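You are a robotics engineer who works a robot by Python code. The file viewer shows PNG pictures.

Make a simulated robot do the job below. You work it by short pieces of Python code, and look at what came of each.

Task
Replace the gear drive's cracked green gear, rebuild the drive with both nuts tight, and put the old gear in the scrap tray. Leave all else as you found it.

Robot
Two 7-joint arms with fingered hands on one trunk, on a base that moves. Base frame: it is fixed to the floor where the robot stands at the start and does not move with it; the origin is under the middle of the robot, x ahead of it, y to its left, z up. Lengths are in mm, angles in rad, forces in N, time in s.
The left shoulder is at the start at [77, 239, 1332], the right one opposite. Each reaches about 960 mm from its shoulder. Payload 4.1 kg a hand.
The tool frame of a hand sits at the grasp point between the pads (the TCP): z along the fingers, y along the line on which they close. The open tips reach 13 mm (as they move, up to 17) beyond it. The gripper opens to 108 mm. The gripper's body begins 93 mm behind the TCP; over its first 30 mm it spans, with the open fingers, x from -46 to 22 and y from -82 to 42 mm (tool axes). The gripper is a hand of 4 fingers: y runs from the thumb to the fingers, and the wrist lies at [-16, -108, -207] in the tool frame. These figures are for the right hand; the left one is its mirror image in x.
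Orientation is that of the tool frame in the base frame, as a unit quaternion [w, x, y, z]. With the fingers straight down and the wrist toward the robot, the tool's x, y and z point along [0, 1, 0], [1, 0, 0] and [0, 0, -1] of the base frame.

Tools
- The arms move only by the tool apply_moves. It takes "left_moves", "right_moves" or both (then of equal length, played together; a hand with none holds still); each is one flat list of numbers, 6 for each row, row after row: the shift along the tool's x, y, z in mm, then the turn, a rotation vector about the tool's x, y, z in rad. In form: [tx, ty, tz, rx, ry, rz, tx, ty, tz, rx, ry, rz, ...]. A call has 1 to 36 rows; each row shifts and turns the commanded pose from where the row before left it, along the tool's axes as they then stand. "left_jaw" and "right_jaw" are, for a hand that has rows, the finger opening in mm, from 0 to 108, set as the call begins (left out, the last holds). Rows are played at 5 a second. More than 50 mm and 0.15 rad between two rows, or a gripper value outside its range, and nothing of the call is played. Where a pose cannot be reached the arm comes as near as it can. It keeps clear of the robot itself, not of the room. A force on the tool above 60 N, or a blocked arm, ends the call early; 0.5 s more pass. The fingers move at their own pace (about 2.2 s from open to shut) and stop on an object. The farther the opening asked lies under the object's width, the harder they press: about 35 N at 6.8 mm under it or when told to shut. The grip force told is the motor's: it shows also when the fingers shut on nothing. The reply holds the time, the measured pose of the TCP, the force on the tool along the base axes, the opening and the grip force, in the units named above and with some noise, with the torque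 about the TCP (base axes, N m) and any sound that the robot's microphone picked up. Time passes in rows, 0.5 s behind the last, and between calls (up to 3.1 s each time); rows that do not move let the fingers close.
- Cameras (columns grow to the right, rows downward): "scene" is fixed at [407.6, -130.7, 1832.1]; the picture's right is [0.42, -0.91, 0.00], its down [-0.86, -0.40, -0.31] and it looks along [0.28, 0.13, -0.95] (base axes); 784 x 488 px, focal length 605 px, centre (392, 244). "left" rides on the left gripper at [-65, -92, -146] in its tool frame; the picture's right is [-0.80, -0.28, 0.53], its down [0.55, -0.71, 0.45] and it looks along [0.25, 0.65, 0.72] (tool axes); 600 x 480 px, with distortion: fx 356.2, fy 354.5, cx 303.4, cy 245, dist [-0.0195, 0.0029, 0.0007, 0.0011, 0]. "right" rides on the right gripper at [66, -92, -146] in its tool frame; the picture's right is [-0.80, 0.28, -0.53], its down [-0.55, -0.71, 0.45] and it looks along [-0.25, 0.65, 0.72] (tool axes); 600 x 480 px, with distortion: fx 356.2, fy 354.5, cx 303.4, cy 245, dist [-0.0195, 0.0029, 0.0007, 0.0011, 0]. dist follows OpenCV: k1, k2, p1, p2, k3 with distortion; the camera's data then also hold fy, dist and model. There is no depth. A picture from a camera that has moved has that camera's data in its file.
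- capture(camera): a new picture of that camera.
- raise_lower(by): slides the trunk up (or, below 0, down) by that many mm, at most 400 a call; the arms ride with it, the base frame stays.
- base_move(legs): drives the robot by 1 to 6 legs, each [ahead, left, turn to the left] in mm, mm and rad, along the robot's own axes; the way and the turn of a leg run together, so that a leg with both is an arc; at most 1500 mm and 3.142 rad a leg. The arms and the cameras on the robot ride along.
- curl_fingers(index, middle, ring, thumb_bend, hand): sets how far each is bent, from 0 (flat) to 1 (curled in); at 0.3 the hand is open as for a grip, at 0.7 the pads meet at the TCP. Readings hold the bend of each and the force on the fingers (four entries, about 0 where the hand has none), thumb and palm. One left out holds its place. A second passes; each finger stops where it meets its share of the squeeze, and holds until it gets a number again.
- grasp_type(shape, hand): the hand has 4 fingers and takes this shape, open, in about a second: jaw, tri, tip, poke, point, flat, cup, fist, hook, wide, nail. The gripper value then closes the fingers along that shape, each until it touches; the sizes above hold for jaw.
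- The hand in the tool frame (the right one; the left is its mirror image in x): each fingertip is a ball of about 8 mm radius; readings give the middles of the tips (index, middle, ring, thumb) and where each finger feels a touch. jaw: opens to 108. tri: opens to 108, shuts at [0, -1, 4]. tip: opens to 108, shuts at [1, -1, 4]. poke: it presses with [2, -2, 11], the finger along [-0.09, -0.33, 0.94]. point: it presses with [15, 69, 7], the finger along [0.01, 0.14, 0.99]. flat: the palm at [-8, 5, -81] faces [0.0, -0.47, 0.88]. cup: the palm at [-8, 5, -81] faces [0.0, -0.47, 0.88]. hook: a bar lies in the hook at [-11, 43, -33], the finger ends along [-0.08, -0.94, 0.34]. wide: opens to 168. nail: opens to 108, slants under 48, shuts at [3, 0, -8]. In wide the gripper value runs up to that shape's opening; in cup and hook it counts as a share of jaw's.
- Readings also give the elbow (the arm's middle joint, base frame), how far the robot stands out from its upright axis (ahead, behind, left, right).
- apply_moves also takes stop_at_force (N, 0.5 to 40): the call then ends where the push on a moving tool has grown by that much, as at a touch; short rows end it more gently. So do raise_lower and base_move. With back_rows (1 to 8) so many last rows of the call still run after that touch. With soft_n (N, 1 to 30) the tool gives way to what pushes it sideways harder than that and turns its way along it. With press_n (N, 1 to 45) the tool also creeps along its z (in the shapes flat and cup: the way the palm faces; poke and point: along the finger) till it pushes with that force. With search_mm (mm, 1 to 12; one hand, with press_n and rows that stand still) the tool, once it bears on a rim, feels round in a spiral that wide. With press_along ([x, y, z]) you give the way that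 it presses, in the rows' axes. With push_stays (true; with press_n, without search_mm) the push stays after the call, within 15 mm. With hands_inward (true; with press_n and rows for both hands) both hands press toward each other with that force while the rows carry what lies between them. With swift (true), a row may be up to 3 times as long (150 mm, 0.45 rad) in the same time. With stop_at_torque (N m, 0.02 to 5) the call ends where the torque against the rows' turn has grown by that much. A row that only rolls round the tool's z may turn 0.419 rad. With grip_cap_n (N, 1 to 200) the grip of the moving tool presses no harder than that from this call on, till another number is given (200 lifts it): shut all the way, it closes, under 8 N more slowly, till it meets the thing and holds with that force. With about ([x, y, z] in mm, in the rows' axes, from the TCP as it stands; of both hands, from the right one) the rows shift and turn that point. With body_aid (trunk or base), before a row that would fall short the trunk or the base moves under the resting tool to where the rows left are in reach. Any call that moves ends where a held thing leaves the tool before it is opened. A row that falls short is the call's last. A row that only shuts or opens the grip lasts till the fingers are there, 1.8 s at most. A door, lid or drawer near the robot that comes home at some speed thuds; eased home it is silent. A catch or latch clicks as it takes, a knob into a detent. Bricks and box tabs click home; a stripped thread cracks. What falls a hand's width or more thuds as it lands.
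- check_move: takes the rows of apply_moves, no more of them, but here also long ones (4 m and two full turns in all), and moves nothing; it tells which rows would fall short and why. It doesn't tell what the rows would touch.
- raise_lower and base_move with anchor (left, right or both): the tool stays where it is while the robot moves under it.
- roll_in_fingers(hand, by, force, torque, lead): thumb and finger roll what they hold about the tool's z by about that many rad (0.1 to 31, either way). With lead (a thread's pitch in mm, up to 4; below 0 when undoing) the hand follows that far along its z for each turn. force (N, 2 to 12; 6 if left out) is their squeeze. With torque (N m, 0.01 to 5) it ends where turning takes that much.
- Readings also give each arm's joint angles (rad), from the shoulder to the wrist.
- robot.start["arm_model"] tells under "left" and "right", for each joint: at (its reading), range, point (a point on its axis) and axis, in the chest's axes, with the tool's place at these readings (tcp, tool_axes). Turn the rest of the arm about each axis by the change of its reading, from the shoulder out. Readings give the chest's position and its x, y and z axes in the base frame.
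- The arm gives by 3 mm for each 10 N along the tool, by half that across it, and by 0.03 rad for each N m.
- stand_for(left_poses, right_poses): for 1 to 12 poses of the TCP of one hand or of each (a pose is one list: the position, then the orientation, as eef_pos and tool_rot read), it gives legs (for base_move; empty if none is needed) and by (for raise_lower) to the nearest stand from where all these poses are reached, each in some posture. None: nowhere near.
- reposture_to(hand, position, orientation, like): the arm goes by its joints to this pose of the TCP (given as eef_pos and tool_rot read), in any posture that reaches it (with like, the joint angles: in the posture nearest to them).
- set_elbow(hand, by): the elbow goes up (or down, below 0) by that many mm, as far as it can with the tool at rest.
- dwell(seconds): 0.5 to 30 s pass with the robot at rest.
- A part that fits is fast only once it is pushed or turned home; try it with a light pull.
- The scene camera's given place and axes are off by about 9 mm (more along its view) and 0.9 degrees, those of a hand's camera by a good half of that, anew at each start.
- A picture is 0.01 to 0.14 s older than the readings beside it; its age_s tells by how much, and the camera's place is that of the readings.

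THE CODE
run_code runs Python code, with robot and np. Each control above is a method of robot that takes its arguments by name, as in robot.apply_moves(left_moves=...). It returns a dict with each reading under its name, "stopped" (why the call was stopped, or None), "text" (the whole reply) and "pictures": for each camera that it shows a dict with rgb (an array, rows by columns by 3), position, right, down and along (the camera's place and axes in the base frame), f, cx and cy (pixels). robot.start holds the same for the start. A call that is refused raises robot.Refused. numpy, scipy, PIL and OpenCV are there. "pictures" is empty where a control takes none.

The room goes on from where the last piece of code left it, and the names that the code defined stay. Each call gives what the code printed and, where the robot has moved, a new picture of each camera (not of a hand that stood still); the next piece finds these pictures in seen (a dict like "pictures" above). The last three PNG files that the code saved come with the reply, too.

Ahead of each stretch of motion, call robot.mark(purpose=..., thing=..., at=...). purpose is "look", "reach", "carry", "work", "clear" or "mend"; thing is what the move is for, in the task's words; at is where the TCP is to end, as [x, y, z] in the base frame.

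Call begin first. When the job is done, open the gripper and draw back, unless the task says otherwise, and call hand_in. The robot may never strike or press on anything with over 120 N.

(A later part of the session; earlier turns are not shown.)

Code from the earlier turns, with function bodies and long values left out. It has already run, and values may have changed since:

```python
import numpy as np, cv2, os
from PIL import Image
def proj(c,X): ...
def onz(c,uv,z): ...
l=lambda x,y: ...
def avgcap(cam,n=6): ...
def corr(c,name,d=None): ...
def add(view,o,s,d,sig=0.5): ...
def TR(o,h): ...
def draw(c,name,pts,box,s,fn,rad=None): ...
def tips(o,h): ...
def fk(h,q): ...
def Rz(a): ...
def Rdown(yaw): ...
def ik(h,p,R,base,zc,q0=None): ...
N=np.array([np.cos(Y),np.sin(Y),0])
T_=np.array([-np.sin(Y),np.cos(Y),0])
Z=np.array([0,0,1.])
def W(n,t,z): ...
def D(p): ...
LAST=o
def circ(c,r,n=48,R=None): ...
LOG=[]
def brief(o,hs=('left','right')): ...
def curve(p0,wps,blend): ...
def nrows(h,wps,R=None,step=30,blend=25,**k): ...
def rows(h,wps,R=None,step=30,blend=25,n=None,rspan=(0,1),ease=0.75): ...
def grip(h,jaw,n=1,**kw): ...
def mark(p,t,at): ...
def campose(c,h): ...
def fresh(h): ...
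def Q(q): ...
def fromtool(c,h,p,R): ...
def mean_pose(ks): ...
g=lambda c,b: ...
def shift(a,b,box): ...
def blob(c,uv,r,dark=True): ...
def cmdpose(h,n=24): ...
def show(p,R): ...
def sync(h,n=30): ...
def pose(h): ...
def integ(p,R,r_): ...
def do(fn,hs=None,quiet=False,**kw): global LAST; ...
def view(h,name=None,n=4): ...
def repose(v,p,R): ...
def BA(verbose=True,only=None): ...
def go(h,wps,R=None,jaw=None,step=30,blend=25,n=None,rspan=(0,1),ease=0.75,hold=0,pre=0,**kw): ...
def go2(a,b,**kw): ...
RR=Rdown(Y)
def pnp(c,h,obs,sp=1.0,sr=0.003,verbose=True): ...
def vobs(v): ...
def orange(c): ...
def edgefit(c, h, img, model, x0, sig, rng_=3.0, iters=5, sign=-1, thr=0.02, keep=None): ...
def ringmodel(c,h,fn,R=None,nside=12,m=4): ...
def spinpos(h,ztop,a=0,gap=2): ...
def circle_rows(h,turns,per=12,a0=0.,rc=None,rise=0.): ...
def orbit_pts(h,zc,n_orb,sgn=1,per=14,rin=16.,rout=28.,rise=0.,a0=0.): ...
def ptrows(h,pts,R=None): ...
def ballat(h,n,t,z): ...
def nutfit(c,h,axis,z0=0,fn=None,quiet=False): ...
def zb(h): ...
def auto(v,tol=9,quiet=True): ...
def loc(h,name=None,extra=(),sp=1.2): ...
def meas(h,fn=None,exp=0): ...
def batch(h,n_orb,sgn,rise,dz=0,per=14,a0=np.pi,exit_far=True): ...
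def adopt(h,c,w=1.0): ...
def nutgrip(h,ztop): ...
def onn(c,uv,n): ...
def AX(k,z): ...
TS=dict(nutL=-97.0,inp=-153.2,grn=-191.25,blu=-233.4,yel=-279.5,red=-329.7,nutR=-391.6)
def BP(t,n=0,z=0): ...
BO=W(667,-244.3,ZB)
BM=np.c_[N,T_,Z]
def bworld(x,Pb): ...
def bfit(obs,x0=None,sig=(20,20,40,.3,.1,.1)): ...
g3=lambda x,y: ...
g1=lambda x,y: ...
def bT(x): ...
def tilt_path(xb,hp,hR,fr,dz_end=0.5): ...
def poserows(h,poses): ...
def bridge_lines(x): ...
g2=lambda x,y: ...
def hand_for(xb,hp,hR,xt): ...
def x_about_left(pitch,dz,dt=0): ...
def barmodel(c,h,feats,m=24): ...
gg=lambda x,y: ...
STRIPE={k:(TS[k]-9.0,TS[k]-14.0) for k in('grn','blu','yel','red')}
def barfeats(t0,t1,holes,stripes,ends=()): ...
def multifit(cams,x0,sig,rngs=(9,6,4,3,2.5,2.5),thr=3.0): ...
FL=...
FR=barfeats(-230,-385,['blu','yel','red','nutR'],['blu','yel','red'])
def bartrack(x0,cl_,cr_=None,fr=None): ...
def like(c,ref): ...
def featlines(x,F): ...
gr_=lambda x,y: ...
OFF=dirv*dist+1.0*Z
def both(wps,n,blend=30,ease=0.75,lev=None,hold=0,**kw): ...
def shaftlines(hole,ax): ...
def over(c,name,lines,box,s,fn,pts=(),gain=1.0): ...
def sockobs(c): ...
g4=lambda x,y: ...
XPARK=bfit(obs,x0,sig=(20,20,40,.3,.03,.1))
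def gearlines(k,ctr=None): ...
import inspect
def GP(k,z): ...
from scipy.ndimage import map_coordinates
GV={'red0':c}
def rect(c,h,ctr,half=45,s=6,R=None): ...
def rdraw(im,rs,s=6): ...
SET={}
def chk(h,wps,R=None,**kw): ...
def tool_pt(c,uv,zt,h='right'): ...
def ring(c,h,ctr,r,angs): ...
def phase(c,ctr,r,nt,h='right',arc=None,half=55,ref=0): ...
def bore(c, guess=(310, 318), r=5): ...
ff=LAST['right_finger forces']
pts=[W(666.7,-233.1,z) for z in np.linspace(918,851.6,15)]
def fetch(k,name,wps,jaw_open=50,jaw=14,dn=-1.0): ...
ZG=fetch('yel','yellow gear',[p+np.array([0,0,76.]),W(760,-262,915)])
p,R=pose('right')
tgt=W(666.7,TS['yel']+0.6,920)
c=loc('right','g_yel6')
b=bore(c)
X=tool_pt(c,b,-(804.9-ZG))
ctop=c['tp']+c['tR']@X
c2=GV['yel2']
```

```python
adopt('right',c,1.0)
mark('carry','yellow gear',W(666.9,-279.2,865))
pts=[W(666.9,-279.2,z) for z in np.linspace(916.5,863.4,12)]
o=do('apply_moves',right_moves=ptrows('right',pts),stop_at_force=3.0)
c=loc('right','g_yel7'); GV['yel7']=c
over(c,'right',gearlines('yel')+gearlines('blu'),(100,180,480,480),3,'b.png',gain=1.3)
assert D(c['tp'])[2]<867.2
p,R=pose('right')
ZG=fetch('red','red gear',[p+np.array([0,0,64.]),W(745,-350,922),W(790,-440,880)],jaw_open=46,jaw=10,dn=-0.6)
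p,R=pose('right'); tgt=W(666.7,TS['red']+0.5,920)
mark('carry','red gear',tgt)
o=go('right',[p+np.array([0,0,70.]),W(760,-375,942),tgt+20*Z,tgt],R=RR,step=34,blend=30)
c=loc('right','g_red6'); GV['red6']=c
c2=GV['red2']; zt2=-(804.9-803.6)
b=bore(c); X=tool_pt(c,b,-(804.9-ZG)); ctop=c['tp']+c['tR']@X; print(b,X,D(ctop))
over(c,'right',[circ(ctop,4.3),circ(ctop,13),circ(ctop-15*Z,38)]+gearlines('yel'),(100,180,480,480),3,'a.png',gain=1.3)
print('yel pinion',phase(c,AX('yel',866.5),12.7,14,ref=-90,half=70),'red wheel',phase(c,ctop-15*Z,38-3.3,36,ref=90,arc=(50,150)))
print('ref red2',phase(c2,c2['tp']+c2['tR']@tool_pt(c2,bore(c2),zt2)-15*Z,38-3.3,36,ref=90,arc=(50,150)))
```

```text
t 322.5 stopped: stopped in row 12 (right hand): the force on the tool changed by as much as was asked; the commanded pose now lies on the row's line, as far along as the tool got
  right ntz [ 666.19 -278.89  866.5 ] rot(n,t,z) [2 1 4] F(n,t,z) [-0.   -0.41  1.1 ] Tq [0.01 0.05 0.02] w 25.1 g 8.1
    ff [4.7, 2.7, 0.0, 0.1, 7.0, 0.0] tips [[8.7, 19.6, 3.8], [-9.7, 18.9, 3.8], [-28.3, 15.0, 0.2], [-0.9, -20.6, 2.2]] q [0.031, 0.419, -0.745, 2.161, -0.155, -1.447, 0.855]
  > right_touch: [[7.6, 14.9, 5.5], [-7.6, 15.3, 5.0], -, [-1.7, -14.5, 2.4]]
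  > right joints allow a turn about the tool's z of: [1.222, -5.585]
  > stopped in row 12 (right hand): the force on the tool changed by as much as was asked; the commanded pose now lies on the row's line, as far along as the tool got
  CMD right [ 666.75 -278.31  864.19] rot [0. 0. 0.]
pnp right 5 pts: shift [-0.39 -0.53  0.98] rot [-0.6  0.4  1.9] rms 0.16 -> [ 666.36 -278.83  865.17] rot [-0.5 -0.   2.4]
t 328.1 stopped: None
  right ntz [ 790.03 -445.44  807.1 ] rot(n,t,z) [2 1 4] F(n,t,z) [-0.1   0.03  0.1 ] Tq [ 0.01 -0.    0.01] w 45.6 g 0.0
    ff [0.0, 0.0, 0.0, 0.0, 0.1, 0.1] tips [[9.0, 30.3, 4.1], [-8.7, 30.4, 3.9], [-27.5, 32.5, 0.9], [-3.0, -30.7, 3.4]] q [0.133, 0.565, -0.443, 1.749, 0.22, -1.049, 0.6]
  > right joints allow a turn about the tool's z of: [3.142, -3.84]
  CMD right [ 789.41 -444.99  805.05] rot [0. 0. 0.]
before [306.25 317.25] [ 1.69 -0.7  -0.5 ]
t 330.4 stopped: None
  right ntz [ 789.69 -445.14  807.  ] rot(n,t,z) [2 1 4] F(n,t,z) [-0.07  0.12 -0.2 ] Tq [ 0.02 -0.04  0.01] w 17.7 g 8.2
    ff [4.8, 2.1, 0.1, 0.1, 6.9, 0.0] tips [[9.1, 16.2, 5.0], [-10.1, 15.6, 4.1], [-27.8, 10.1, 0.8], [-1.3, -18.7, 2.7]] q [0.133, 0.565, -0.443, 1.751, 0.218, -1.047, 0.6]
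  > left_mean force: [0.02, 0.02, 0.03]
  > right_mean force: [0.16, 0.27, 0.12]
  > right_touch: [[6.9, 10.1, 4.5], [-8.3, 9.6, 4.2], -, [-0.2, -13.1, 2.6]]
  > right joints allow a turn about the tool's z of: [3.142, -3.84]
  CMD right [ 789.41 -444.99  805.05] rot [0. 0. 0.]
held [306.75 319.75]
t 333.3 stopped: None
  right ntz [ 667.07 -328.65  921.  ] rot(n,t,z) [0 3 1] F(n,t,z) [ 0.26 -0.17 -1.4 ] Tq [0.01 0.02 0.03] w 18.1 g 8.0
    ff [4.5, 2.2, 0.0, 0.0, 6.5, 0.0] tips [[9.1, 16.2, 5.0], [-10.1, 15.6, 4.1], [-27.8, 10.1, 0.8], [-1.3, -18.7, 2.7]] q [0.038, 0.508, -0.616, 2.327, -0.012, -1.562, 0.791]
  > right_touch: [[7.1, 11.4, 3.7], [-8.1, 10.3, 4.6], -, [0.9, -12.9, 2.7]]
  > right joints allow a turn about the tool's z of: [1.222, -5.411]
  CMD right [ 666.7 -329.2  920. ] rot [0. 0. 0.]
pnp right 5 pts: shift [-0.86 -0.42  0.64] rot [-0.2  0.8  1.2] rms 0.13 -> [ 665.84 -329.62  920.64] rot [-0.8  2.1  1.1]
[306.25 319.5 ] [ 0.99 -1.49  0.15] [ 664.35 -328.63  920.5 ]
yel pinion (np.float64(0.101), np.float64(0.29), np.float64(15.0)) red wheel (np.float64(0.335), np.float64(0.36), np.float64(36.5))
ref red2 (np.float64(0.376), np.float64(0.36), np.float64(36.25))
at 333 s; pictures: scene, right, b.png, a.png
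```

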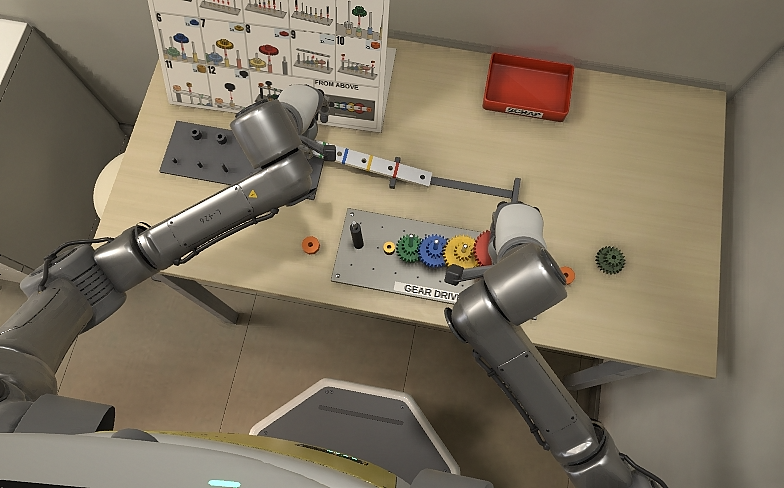

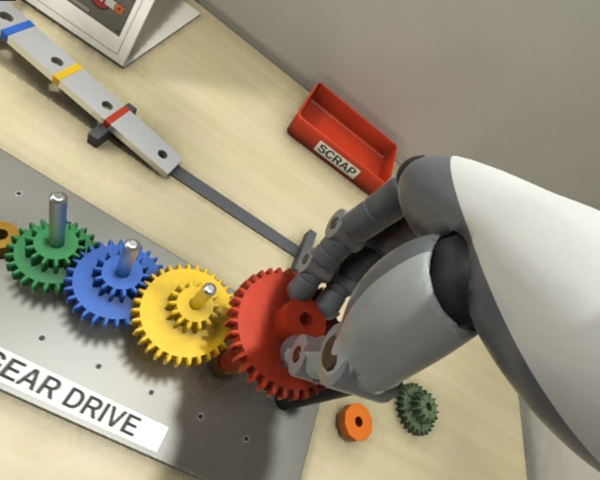

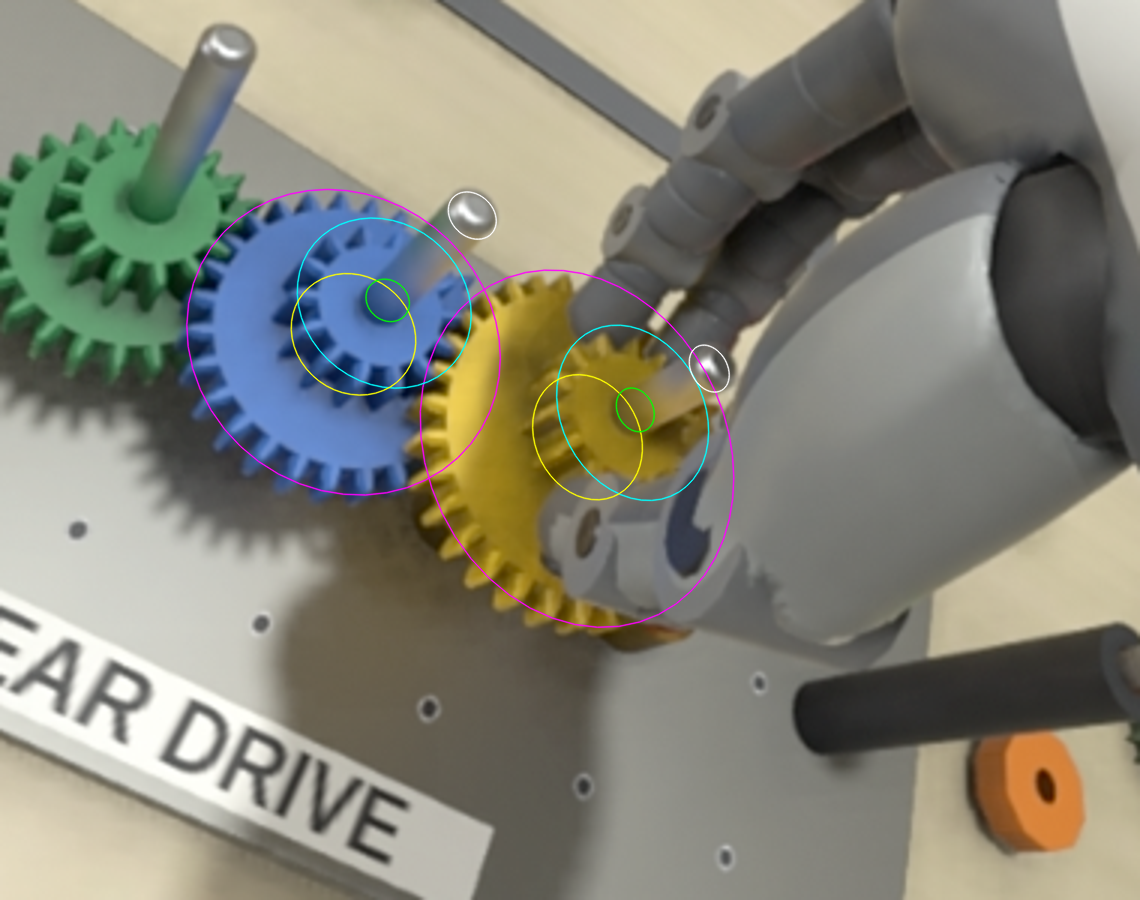

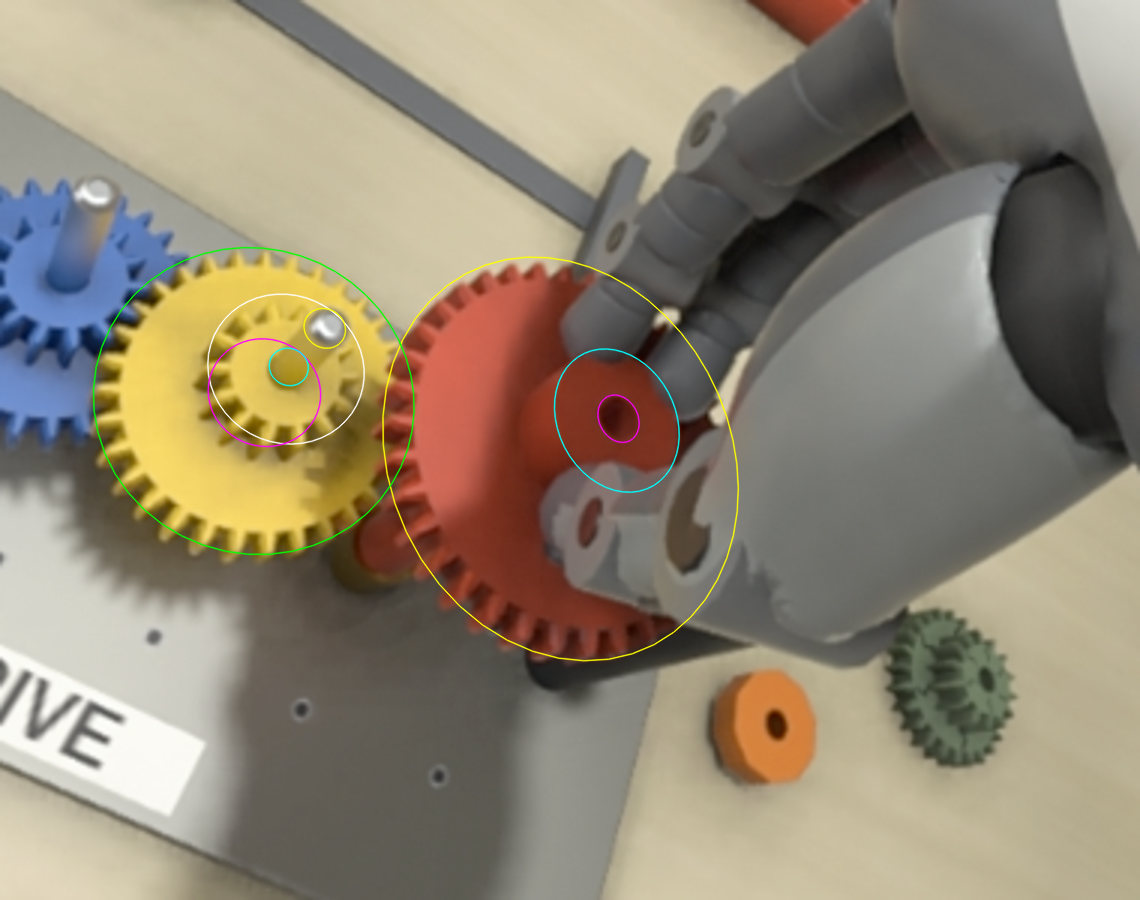

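```python
adopt('right',c,1.0)
mark('carry','red gear',W(667.7,-329.8,879))
pts=[W(667.8,-329.8,z) for z in [919.5]+list(np.linspace(916,877,10))]
o=do('apply_moves',right_moves=ptrows('right',pts),stop_at_force=3.0)
c=loc('right','g_red7'); GV['red7']=c
over(c,'right',gearlines('red')+gearlines('yel'),(100,180,480,480),3,'a.png',gain=1.3)
```

```text
t 336.3 stopped: stopped in row 11 (right hand): the force on the tool changed by as much as was asked; the commanded pose now lies on the row's line, as far along as the tool got
  right ntz [ 667.74 -329.24  879.3 ] rot(n,t,z) [0 3 1] F(n,t,z) [0.3  0.34 0.2 ] Tq [-0.   -0.01 -0.03] w 18.2 g 8.3
    ff [4.2, 2.0, 0.1, 0.0, 6.4, 0.0] tips [[9.4, 15.4, 4.0], [-9.7, 16.0, 3.3], [-27.8, 10.1, 0.8], [-1.3, -18.7, 2.7]] q [0.0, 0.508, -0.644, 2.225, -0.052, -1.429, 0.806]
  > right_touch: [[8.6, 10.2, 4.1], [-8.6, 10.2, 4.5], -, [-0.1, -13.7, 3.5]]
  > right joints allow a turn about the tool's z of: [1.396, -5.411]
  > stopped in row 11 (right hand): the force on the tool changed by as much as was asked; the commanded pose now lies on the row's line, as far along as the tool got
  CMD right [ 667.9  -329.67  878.51] rot [-2.4  1.7  0.8]
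pnp right 5 pts: shift [0.17 0.18 0.81] rot [0.6 0.1 0.5] rms 0.13 -> [ 668.08 -329.49  879.32] rot [-0.2  2.3  1.4]
at 336 s; pictures: scene, right, a.png
```

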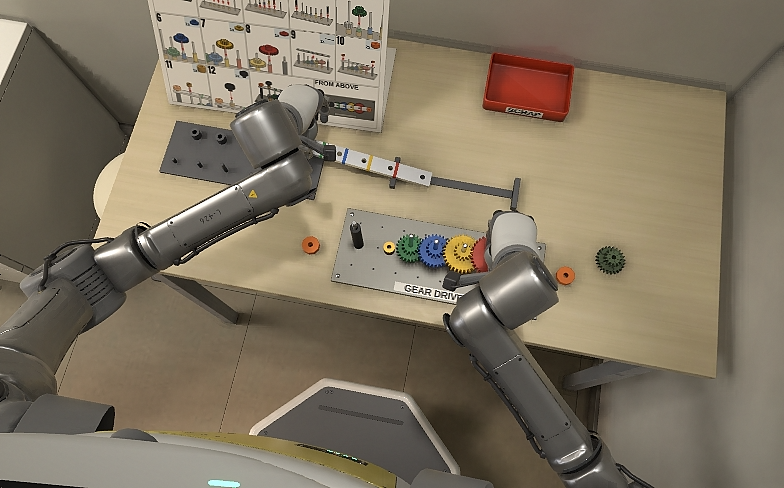

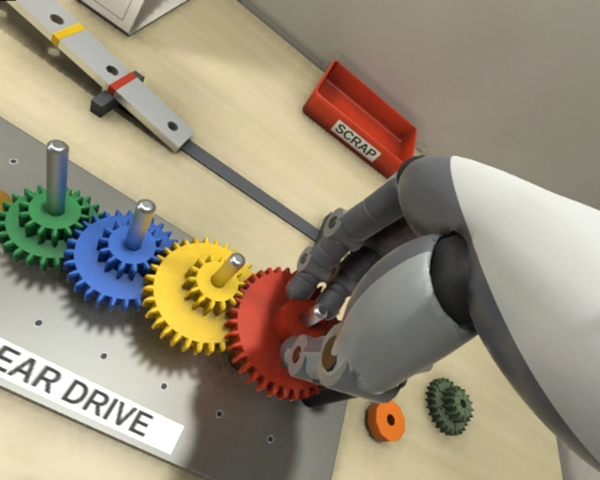

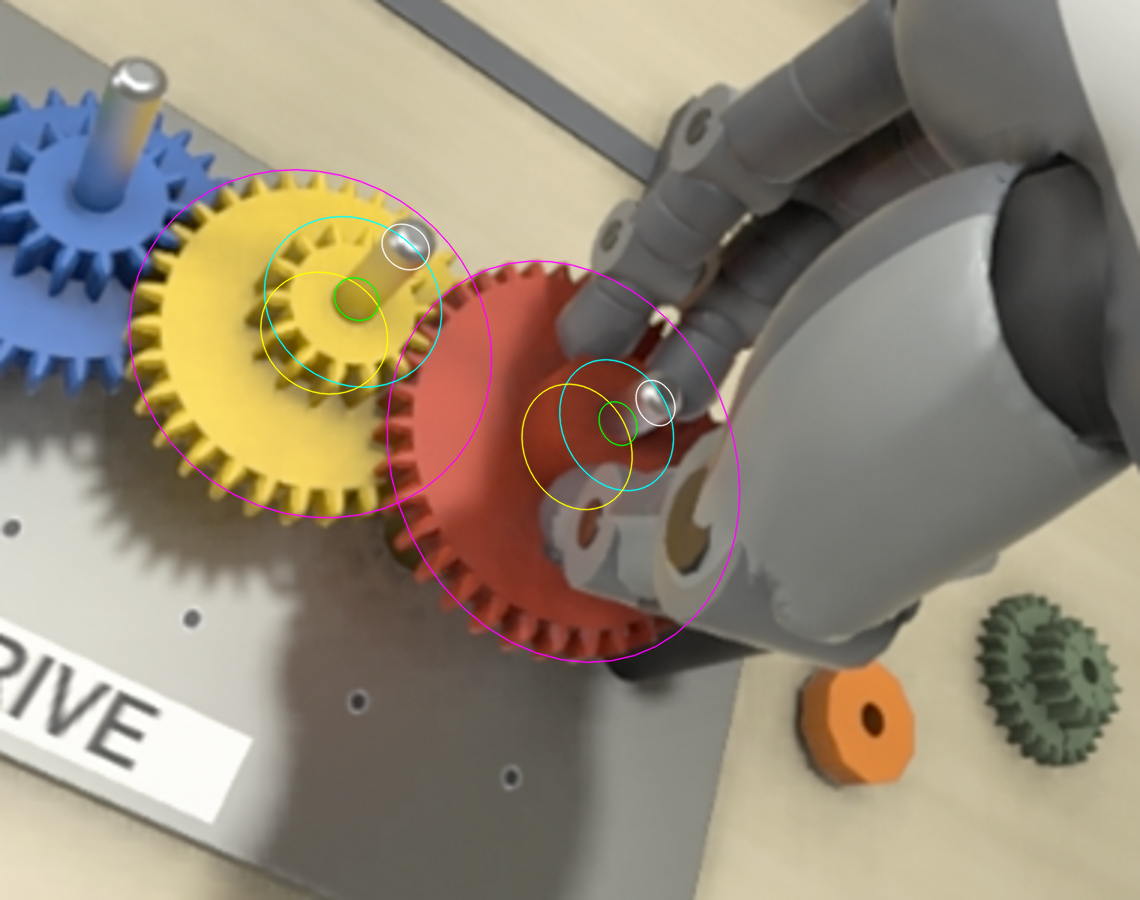

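```python
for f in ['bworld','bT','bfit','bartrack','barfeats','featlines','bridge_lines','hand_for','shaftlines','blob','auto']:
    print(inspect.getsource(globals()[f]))
print(BP, XPARK, 'FL',FL,'FR',FR, OFF)
Image.fromarray(np.hstack([cv2.resize(GV[k]['rgb'][0:160,0:200],None,fx=4,fy=4,interpolation=cv2.INTER_CUBIC) for k in('new2','blu6')])).save('b.png')
```

```text
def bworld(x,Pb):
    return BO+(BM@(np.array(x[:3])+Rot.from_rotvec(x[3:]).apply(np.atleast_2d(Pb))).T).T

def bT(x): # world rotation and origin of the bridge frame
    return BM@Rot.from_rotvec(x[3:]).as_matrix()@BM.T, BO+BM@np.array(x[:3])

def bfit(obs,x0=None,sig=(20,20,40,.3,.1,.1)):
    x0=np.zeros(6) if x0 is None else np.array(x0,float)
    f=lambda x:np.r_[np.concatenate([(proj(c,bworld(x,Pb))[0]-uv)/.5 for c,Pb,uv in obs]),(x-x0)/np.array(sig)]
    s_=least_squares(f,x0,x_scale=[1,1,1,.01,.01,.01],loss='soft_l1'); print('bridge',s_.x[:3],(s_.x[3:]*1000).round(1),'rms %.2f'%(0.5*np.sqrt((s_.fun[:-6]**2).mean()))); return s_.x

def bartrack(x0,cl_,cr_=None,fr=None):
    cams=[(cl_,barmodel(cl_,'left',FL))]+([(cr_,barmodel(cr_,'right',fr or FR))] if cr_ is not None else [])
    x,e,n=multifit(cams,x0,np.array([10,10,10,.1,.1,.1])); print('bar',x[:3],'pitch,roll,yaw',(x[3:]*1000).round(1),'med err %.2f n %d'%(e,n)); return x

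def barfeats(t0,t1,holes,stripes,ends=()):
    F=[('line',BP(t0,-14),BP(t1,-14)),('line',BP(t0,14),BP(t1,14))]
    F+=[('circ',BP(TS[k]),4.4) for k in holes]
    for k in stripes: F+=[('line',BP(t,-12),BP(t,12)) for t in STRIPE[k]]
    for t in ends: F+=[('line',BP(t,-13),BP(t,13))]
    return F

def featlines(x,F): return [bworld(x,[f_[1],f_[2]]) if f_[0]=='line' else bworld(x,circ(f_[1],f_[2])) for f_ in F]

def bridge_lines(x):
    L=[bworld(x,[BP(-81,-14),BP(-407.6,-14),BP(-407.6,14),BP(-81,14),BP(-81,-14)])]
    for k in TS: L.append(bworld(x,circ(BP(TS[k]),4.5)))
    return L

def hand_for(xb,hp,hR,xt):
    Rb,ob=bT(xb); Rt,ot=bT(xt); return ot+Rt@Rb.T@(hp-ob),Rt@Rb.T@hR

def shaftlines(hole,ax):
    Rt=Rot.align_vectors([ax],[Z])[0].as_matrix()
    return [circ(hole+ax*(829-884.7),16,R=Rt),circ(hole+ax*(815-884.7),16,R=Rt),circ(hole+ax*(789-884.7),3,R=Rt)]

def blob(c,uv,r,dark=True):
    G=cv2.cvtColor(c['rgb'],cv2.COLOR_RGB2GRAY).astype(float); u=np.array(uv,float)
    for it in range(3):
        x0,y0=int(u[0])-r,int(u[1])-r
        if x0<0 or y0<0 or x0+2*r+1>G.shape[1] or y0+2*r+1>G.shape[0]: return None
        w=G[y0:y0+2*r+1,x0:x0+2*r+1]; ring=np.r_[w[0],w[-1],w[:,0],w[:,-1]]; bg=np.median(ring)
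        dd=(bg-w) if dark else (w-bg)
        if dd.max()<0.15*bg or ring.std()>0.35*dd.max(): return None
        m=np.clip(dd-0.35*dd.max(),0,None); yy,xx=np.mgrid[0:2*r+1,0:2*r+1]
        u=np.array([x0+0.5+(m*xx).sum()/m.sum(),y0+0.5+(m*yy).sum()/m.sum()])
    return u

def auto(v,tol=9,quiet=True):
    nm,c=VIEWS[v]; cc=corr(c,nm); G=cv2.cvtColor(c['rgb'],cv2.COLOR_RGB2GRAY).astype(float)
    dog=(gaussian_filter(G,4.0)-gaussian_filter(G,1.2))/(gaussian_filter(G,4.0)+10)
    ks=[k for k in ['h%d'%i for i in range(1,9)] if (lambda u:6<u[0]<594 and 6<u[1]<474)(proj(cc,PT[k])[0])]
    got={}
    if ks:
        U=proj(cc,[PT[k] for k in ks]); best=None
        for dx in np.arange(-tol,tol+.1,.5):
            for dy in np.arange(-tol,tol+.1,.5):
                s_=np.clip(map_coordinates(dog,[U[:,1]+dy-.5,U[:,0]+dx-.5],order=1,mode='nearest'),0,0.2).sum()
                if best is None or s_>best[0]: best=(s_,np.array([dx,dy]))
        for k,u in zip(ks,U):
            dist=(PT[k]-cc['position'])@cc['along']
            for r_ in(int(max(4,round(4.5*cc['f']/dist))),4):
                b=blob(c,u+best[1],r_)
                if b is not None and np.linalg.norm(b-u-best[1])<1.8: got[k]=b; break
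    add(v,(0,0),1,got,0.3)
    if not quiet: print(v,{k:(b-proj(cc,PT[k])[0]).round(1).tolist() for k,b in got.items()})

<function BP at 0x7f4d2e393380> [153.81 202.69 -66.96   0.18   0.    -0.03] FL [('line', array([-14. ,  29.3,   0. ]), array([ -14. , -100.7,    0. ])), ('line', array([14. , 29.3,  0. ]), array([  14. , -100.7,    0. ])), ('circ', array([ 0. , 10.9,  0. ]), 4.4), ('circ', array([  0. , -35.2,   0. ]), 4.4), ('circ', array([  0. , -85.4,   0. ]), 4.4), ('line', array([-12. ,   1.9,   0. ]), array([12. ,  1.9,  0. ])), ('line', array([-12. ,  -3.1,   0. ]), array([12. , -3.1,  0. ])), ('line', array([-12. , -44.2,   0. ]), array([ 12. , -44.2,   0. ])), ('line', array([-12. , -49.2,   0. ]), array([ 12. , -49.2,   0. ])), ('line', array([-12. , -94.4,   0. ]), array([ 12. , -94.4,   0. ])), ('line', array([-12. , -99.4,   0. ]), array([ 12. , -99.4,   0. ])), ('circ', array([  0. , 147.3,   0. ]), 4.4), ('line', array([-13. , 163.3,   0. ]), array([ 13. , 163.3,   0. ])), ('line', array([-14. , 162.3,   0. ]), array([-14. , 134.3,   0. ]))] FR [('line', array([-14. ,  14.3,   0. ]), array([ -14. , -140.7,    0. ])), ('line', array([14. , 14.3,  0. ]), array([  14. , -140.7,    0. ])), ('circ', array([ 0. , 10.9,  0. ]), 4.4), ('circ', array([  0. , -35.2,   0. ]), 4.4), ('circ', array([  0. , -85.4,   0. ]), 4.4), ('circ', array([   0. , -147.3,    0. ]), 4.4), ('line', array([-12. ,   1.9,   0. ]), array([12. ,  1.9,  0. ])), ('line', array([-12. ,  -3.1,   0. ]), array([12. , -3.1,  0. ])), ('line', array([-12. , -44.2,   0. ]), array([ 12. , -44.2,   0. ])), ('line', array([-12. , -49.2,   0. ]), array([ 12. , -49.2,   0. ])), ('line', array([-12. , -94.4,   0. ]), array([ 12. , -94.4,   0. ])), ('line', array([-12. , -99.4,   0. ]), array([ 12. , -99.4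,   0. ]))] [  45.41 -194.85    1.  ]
at 336 s; pictures: b.png
```

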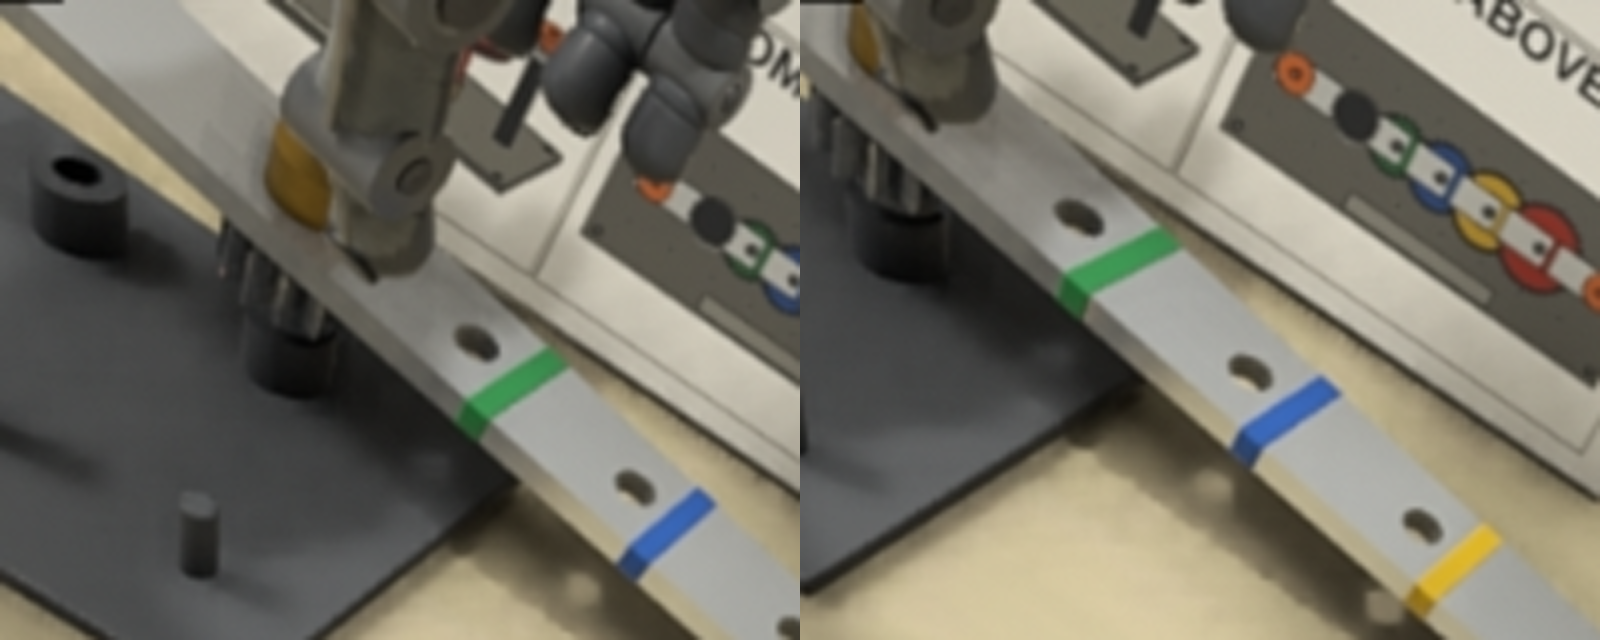

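```python
Rb,ob=bT(XPARK)
GL,GRt=TS['nutL']+2,TS['nutR']+19
def bgrip(x,t,dz=-0.7): return bworld(x,BP(t)+np.array([0,0,dz]))[0]
print(D(bgrip(XPARK,GL)),D(bgrip(XPARK,GRt)),show(bgrip(XPARK,GL),Rb@RR))
pl,Rl=pose('left'); pr,Rr=pose('right')
mark('reach','bridge',bgrip(XPARK,GRt))
o=go2(dict(wps=[pl+78*Z,pl+82*Z+22*T_],blend=14,step=22,pre=2),dict(wps=[pr+50*Z,W(700,-295,938)],R=RR,jaw=50,blend=25,step=22,pre=2))
do('grasp_type',shape='tri',hand='right')
cr=loc('right','pk_r'); cl=view('left','pk_l')
cs,_,_=avgcap('scene',3)
over(cr,'right',bridge_lines(XPARK)+gearlines('yel')[:2]+gearlines('blu')[:2]+gearlines('red')[:2],(0,0,600,480),2,'a.png',gain=1.2)
over(cl,'left',bridge_lines(XPARK),(0,0,600,480),2,'b.png',gain=1.5)
```

```text
[825.39 105.34 847.76] [ 816.87 -167.65  798.11] [825.39 105.34 847.76] rot [179.9   1.2 -30.8]
t 340.0 stopped: None
  left ntz [822.17  29.39 961.1 ] rot(n,t,z) [3 0 0] F(n,t,z) [-0.1   0.03  0.5 ] Tq [ 0.01  0.02 -0.01] w 56.1 g 0.1
    ff [0.1, 0.1, 0.0, 0.1, 0.1, 0.1] tips [[-8.9, 35.5, 3.1], [9.3, 36.5, 3.7], [26.7, 35.4, -0.1], [2.8, -36.1, 3.3]] q [0.497, 0.497, -0.691, 1.962, 0.215, -1.541, 0.908]
  right ntz [ 699.95 -295.21  940.  ] rot(n,t,z) [0 3 1] F(n,t,z) [-0.2  -0.36 -0.2 ] Tq [ 0.01  0.02 -0.01] w 48.6 g 0.0
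    ff [0.0, 0.1, 0.0, 0.0, 0.0, 0.0] tips [[9.6, 31.7, 4.8], [-10.1, 32.7, 3.0], [-28.1, 33.5, 0.7], [-3.6, -32.5, 3.5]] q [0.171, 0.431, -0.644, 2.26, -0.003, -1.648, 0.805]
  > left joints allow a turn about the tool's z of: [4.189, -1.222]
  > right joints allow a turn about the tool's z of: [1.047, -4.712]
  CMD left [822.94  32.42 958.88] rot [0. 0. 0.]
  CMD right [ 700. -295.  938.] rot [-0.  0.  0.]
t 340.9 stopped: None
  right ntz [ 699.98 -295.11  940.  ] rot(n,t,z) [0 3 1] F(n,t,z) [ 0.37  0.21 -0.8 ] Tq [-0.02  0.01  0.05] w 107.7 g 0.2
    ff [0.0, 0.0, 0.0, 0.1, 0.0, 0.0] tips [[10.2, 61.1, 3.4], [-9.5, 61.4, 5.4], [-26.4, -8.3, -55.8], [-6.6, -61.5, 2.0]] q [0.171, 0.433, -0.644, 2.26, -0.003, -1.648, 0.805]
  CMD right [ 700. -295.  938.] rot [-0.  0.  0.]
pnp right 2 pts: shift [0.31 0.07 0.44] rot [ 0.  -0.1 -0.1] rms 0.10 -> [ 700.31 -294.93  938.44] rot [-0.   1.1 -0.7]
at 341 s; pictures: scene, right, left, a.png, b.png
```

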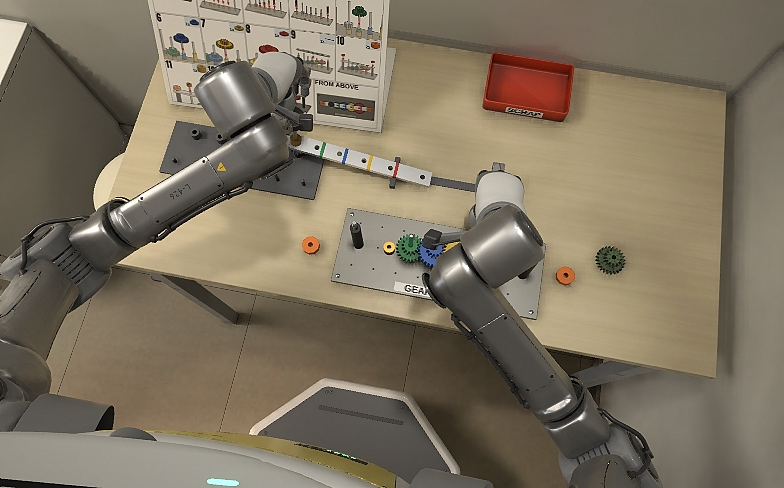

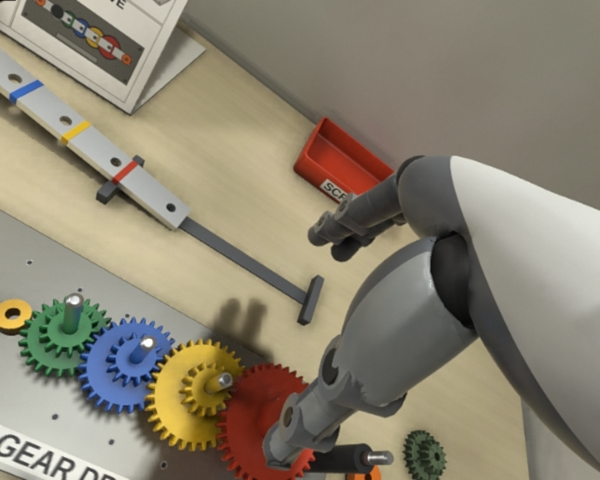

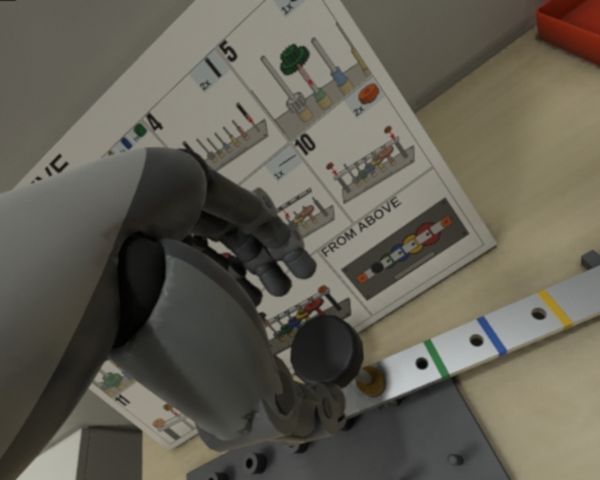

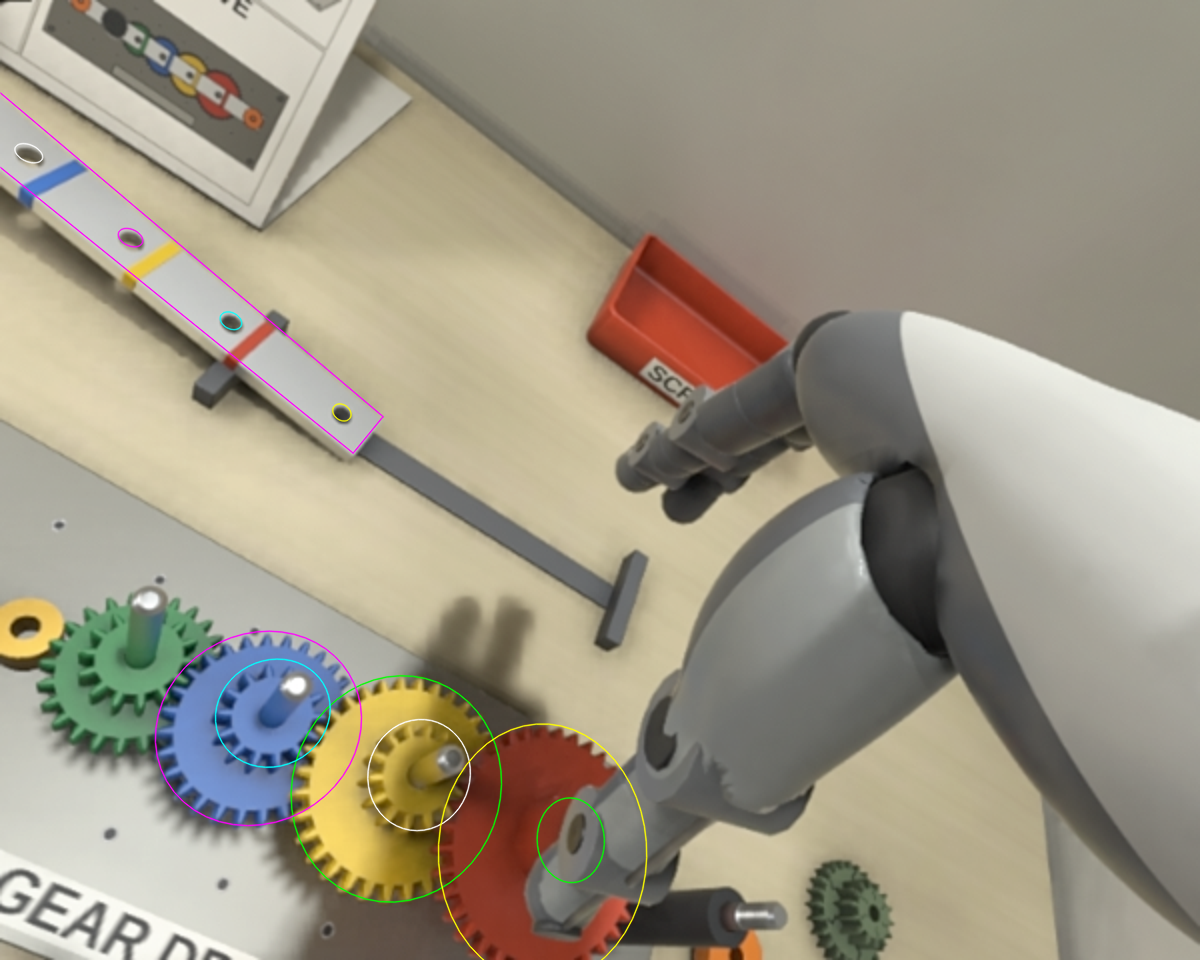

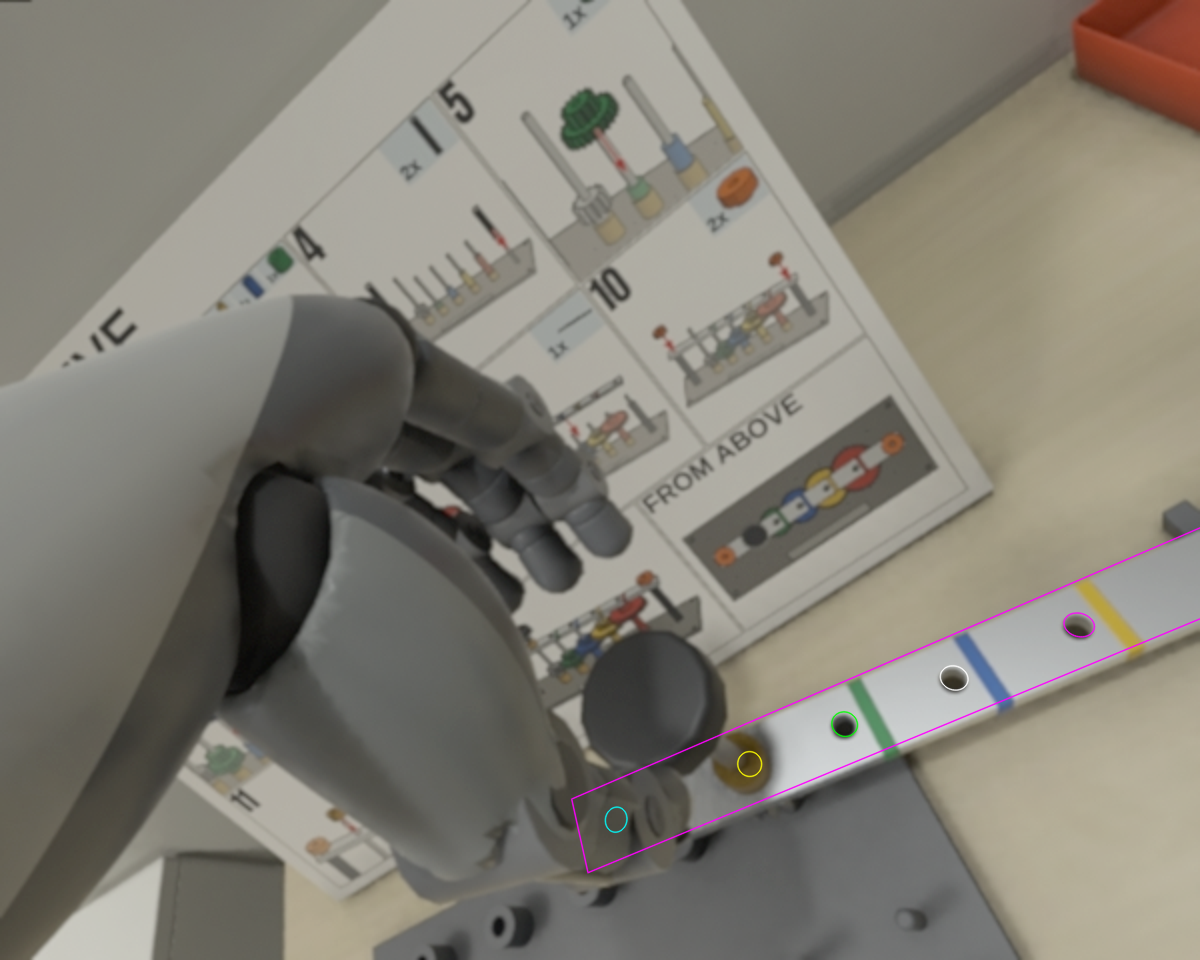

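```python
K=onz(corr(cl,'left'),(323.5,349),930); print('knob',D(K), 'in bar frame',BM.T@(Rb.T@(K-bworld(XPARK,BP(TS['inp']))[0])))
Rg=Rb@RR; up=Rb@Z
gl,gr=bgrip(XPARK,GL),bgrip(XPARK,GRt)
print(D(gl+100*up),D(gr+50*up))
rl=rows('left',[gl+108*up,gl],R=Rg,n=16,blend=25,rspan=(0,0.5)); rr=rows('right',[W(790,-200,915),gr+50*up,gr],R=Rg,n=16,blend=25,rspan=(0,0.7))
print(robot.check_move(left_moves=rl,right_moves=rr)['text'])
# the later carry: level pose over the drive
for h,t in(('left',GL),('right',GRt)):
    for z in(1000,935,888):
        r=robot.check_move(**{h+'_moves':rows(h,[W(667,t,z)],R=RR,n=8)}); print(h,z,r['text'].split('\n')[0])
print([ (np.round(j['range'],2).tolist()) for j in robot.start['arm_model']['left']['joints']] if 'joints' in robot.start['arm_model']['left'] else robot.start['arm_model']['left'].keys())
for fn,kw,o_ in LOG:
    p=D(np.array(o_['left_eef_pos']))
    if p[1]<-90 and 'left_moves' in kw and len(kw['left_moves'])>18: print(p,show(*TR(o_,'left')).split('rot')[1],o_['left_joint angles'])
```

```text
knob [821.65  39.38 930.  ] in bar frame [-2.05  7.93 92.02]
[825.23  87.45 946.15] [ 816.79 -176.6   847.3 ]
every row is in reach
left fingertips at the last pose, as now bent (base frame): [[809.0, 312.0, 843.0], [805.0, 329.0, 846.0], [801.0, 346.0, 853.0], [737.0, 307.0, 846.0]]
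right fingertips at the last pose, as now bent (base frame): [[890.0, 70.0, 796.0], [895.0, 51.0, 792.0], [834.0, 8.0, 849.0], [775.0, 26.0, 796.0]]
left 1000 every row is in reach
left 935 every row is in reach
left 888 every row is in reach
right 1000 every row is in reach
right 935 every row is in reach
right 888 every row is in reach
dict_keys(['at', 'range', 'point', 'axis', 'slides', 'tcp', 'tool_axes'])
[ 666.39 -155.8   953.1 ]  [   1.6    1.2 -152.3] [0.283, 0.04, -0.923, 2.08, -0.244, -1.768, 0.782]
[ 666.26 -152.35  958.2 ]  [   0.     0.  -152.3] [0.281, 0.033, -0.916, 2.096, -0.248, -1.784, 0.766]
[ 667.1  -152.68  926.5 ]  [   0.     0.  -152.3] [0.248, 0.065, -0.939, 2.044, -0.257, -1.691, 0.801]
[666.7  -97.57 952.6 ]  [  -1.6   -1.2 -143.8] [0.3, 0.23, -0.923, 2.21, -0.126, -1.77, 0.862]
[667.03 -98.27 901.8 ]  [  -1.6   -1.2 -143.8] [0.236, 0.255, -0.953, 2.11, -0.169, -1.616, 0.887]
[640.57 -91.94 921.4 ]  [   3.2    2.4 -149.5] [0.173, 0.223, -0.942, 2.201, -0.223, -1.684, 0.817]
[645.   -92.79 906.1 ]  [   1.6    1.2 -152.3] [0.175, 0.244, -0.953, 2.166, -0.216, -1.634, 0.843]
[601.46 -92.83 912.  ]  [   0.     0.  -149.5] [0.094, 0.239, -1.014, 2.244, -0.305, -1.676, 0.84]
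[666.61 -99.09 910.2 ]  [   0.     0.  -149.5] [0.211, 0.213, -0.915, 2.115, -0.188, -1.627, 0.822]
[666.6  -97.95 928.5 ]  [   0.     0.  -149.5] [0.23, 0.199, -0.902, 2.154, -0.178, -1.686, 0.806]
[ 667.39 -215.31  956.8 ]  [-0.4 -2.8  4. ] [0.436, -0.023, -1.07, 1.93, -0.25, -1.876, 1.107]
[ 665.74 -215.29  889.4 ]  [ 1.2 -1.6  2.4] [0.374, 0.026, -1.126, 1.81, -0.274, -1.7, 1.182]
[ 667.36 -212.3   918.4 ]  [3.5 5.2 9.6] [0.393, 0.002, -1.093, 1.864, -0.265, -1.78, 1.136]
[ 666.29 -215.95  901.9 ]  [127.2 -53.5   8.7] [0.414, -0.016, -1.173, 1.77, -0.351, -1.806, 1.15]
[ 667.54 -215.14  888.2 ]  [224.  -24.7   9.8] [0.487, -0.021, -1.227, 1.693, -0.276, -1.868, 1.187]
[ 666.01 -193.44  887.1 ]  [7.6 3.3 1.2] [0.389, 0.093, -1.141, 1.866, -0.23, -1.714, 1.206]
[ 667.6  -194.06  928.3 ]  [ 7.6  3.3 -0.4] [0.429, 0.072, -1.11, 1.946, -0.206, -1.822, 1.166]
at 341 s; pictures: scene
```

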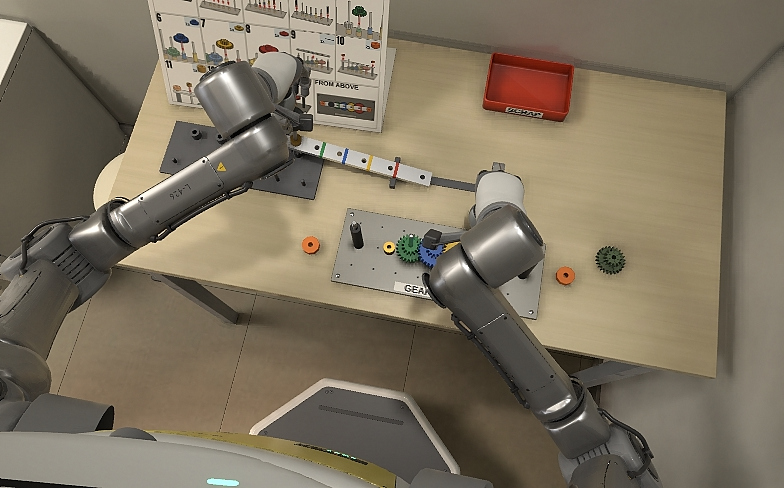

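```python
mark('reach','bridge',gl)
gl1=gl+1.0*up+1.0*T_; gr1=gr+1.5*up
o=go2(dict(wps=[gl1+108*up,gl1],R=Rg,jaw=50,blend=25,rspan=(0,0.5),step=20),dict(wps=[W(790,-200,915),gr1+50*up,gr1],R=Rg,jaw=50,blend=25,rspan=(0,0.7),step=26))
cl=view('left','bg_l'); cr=view('right','bg_r')
over(cr,'right',bridge_lines(XPARK),(0,0,600,480),2,'a.png',gain=1.2)
over(cl,'left',bridge_lines(XPARK),(0,0,600,480),2,'b.png',gain=1.5)
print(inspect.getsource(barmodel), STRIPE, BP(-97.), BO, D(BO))
```

```text
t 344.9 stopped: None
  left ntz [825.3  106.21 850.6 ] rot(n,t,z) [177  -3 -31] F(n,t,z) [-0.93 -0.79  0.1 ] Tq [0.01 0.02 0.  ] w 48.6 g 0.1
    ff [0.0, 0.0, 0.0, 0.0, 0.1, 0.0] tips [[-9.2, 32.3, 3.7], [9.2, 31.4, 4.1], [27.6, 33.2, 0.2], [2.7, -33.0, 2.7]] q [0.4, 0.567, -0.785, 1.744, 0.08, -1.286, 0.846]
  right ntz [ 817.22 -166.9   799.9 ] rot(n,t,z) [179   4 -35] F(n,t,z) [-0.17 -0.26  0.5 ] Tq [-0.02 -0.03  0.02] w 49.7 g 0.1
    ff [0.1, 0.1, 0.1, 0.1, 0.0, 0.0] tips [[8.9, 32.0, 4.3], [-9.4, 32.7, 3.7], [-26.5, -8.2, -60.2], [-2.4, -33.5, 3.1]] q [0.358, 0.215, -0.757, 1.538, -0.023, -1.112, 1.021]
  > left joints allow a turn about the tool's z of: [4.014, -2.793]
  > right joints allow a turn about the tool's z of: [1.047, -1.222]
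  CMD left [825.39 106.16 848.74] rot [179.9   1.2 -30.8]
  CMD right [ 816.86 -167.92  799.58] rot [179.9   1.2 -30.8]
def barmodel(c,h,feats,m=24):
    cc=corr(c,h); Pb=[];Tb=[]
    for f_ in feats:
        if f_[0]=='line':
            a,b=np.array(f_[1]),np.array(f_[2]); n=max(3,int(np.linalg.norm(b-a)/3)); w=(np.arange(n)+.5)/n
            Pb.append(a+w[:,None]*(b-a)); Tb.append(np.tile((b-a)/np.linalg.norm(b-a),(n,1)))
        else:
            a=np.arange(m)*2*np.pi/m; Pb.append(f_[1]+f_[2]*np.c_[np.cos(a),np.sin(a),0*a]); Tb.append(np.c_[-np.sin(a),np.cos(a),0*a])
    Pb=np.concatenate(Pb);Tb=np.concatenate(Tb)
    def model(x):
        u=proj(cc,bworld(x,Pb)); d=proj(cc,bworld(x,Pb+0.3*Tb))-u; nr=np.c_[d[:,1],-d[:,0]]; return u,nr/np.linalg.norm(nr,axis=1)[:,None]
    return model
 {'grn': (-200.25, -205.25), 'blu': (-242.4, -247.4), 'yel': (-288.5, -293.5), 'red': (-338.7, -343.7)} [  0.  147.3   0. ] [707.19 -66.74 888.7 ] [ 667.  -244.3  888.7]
at 345 s; pictures: scene, right, left, a.png, b.png
```

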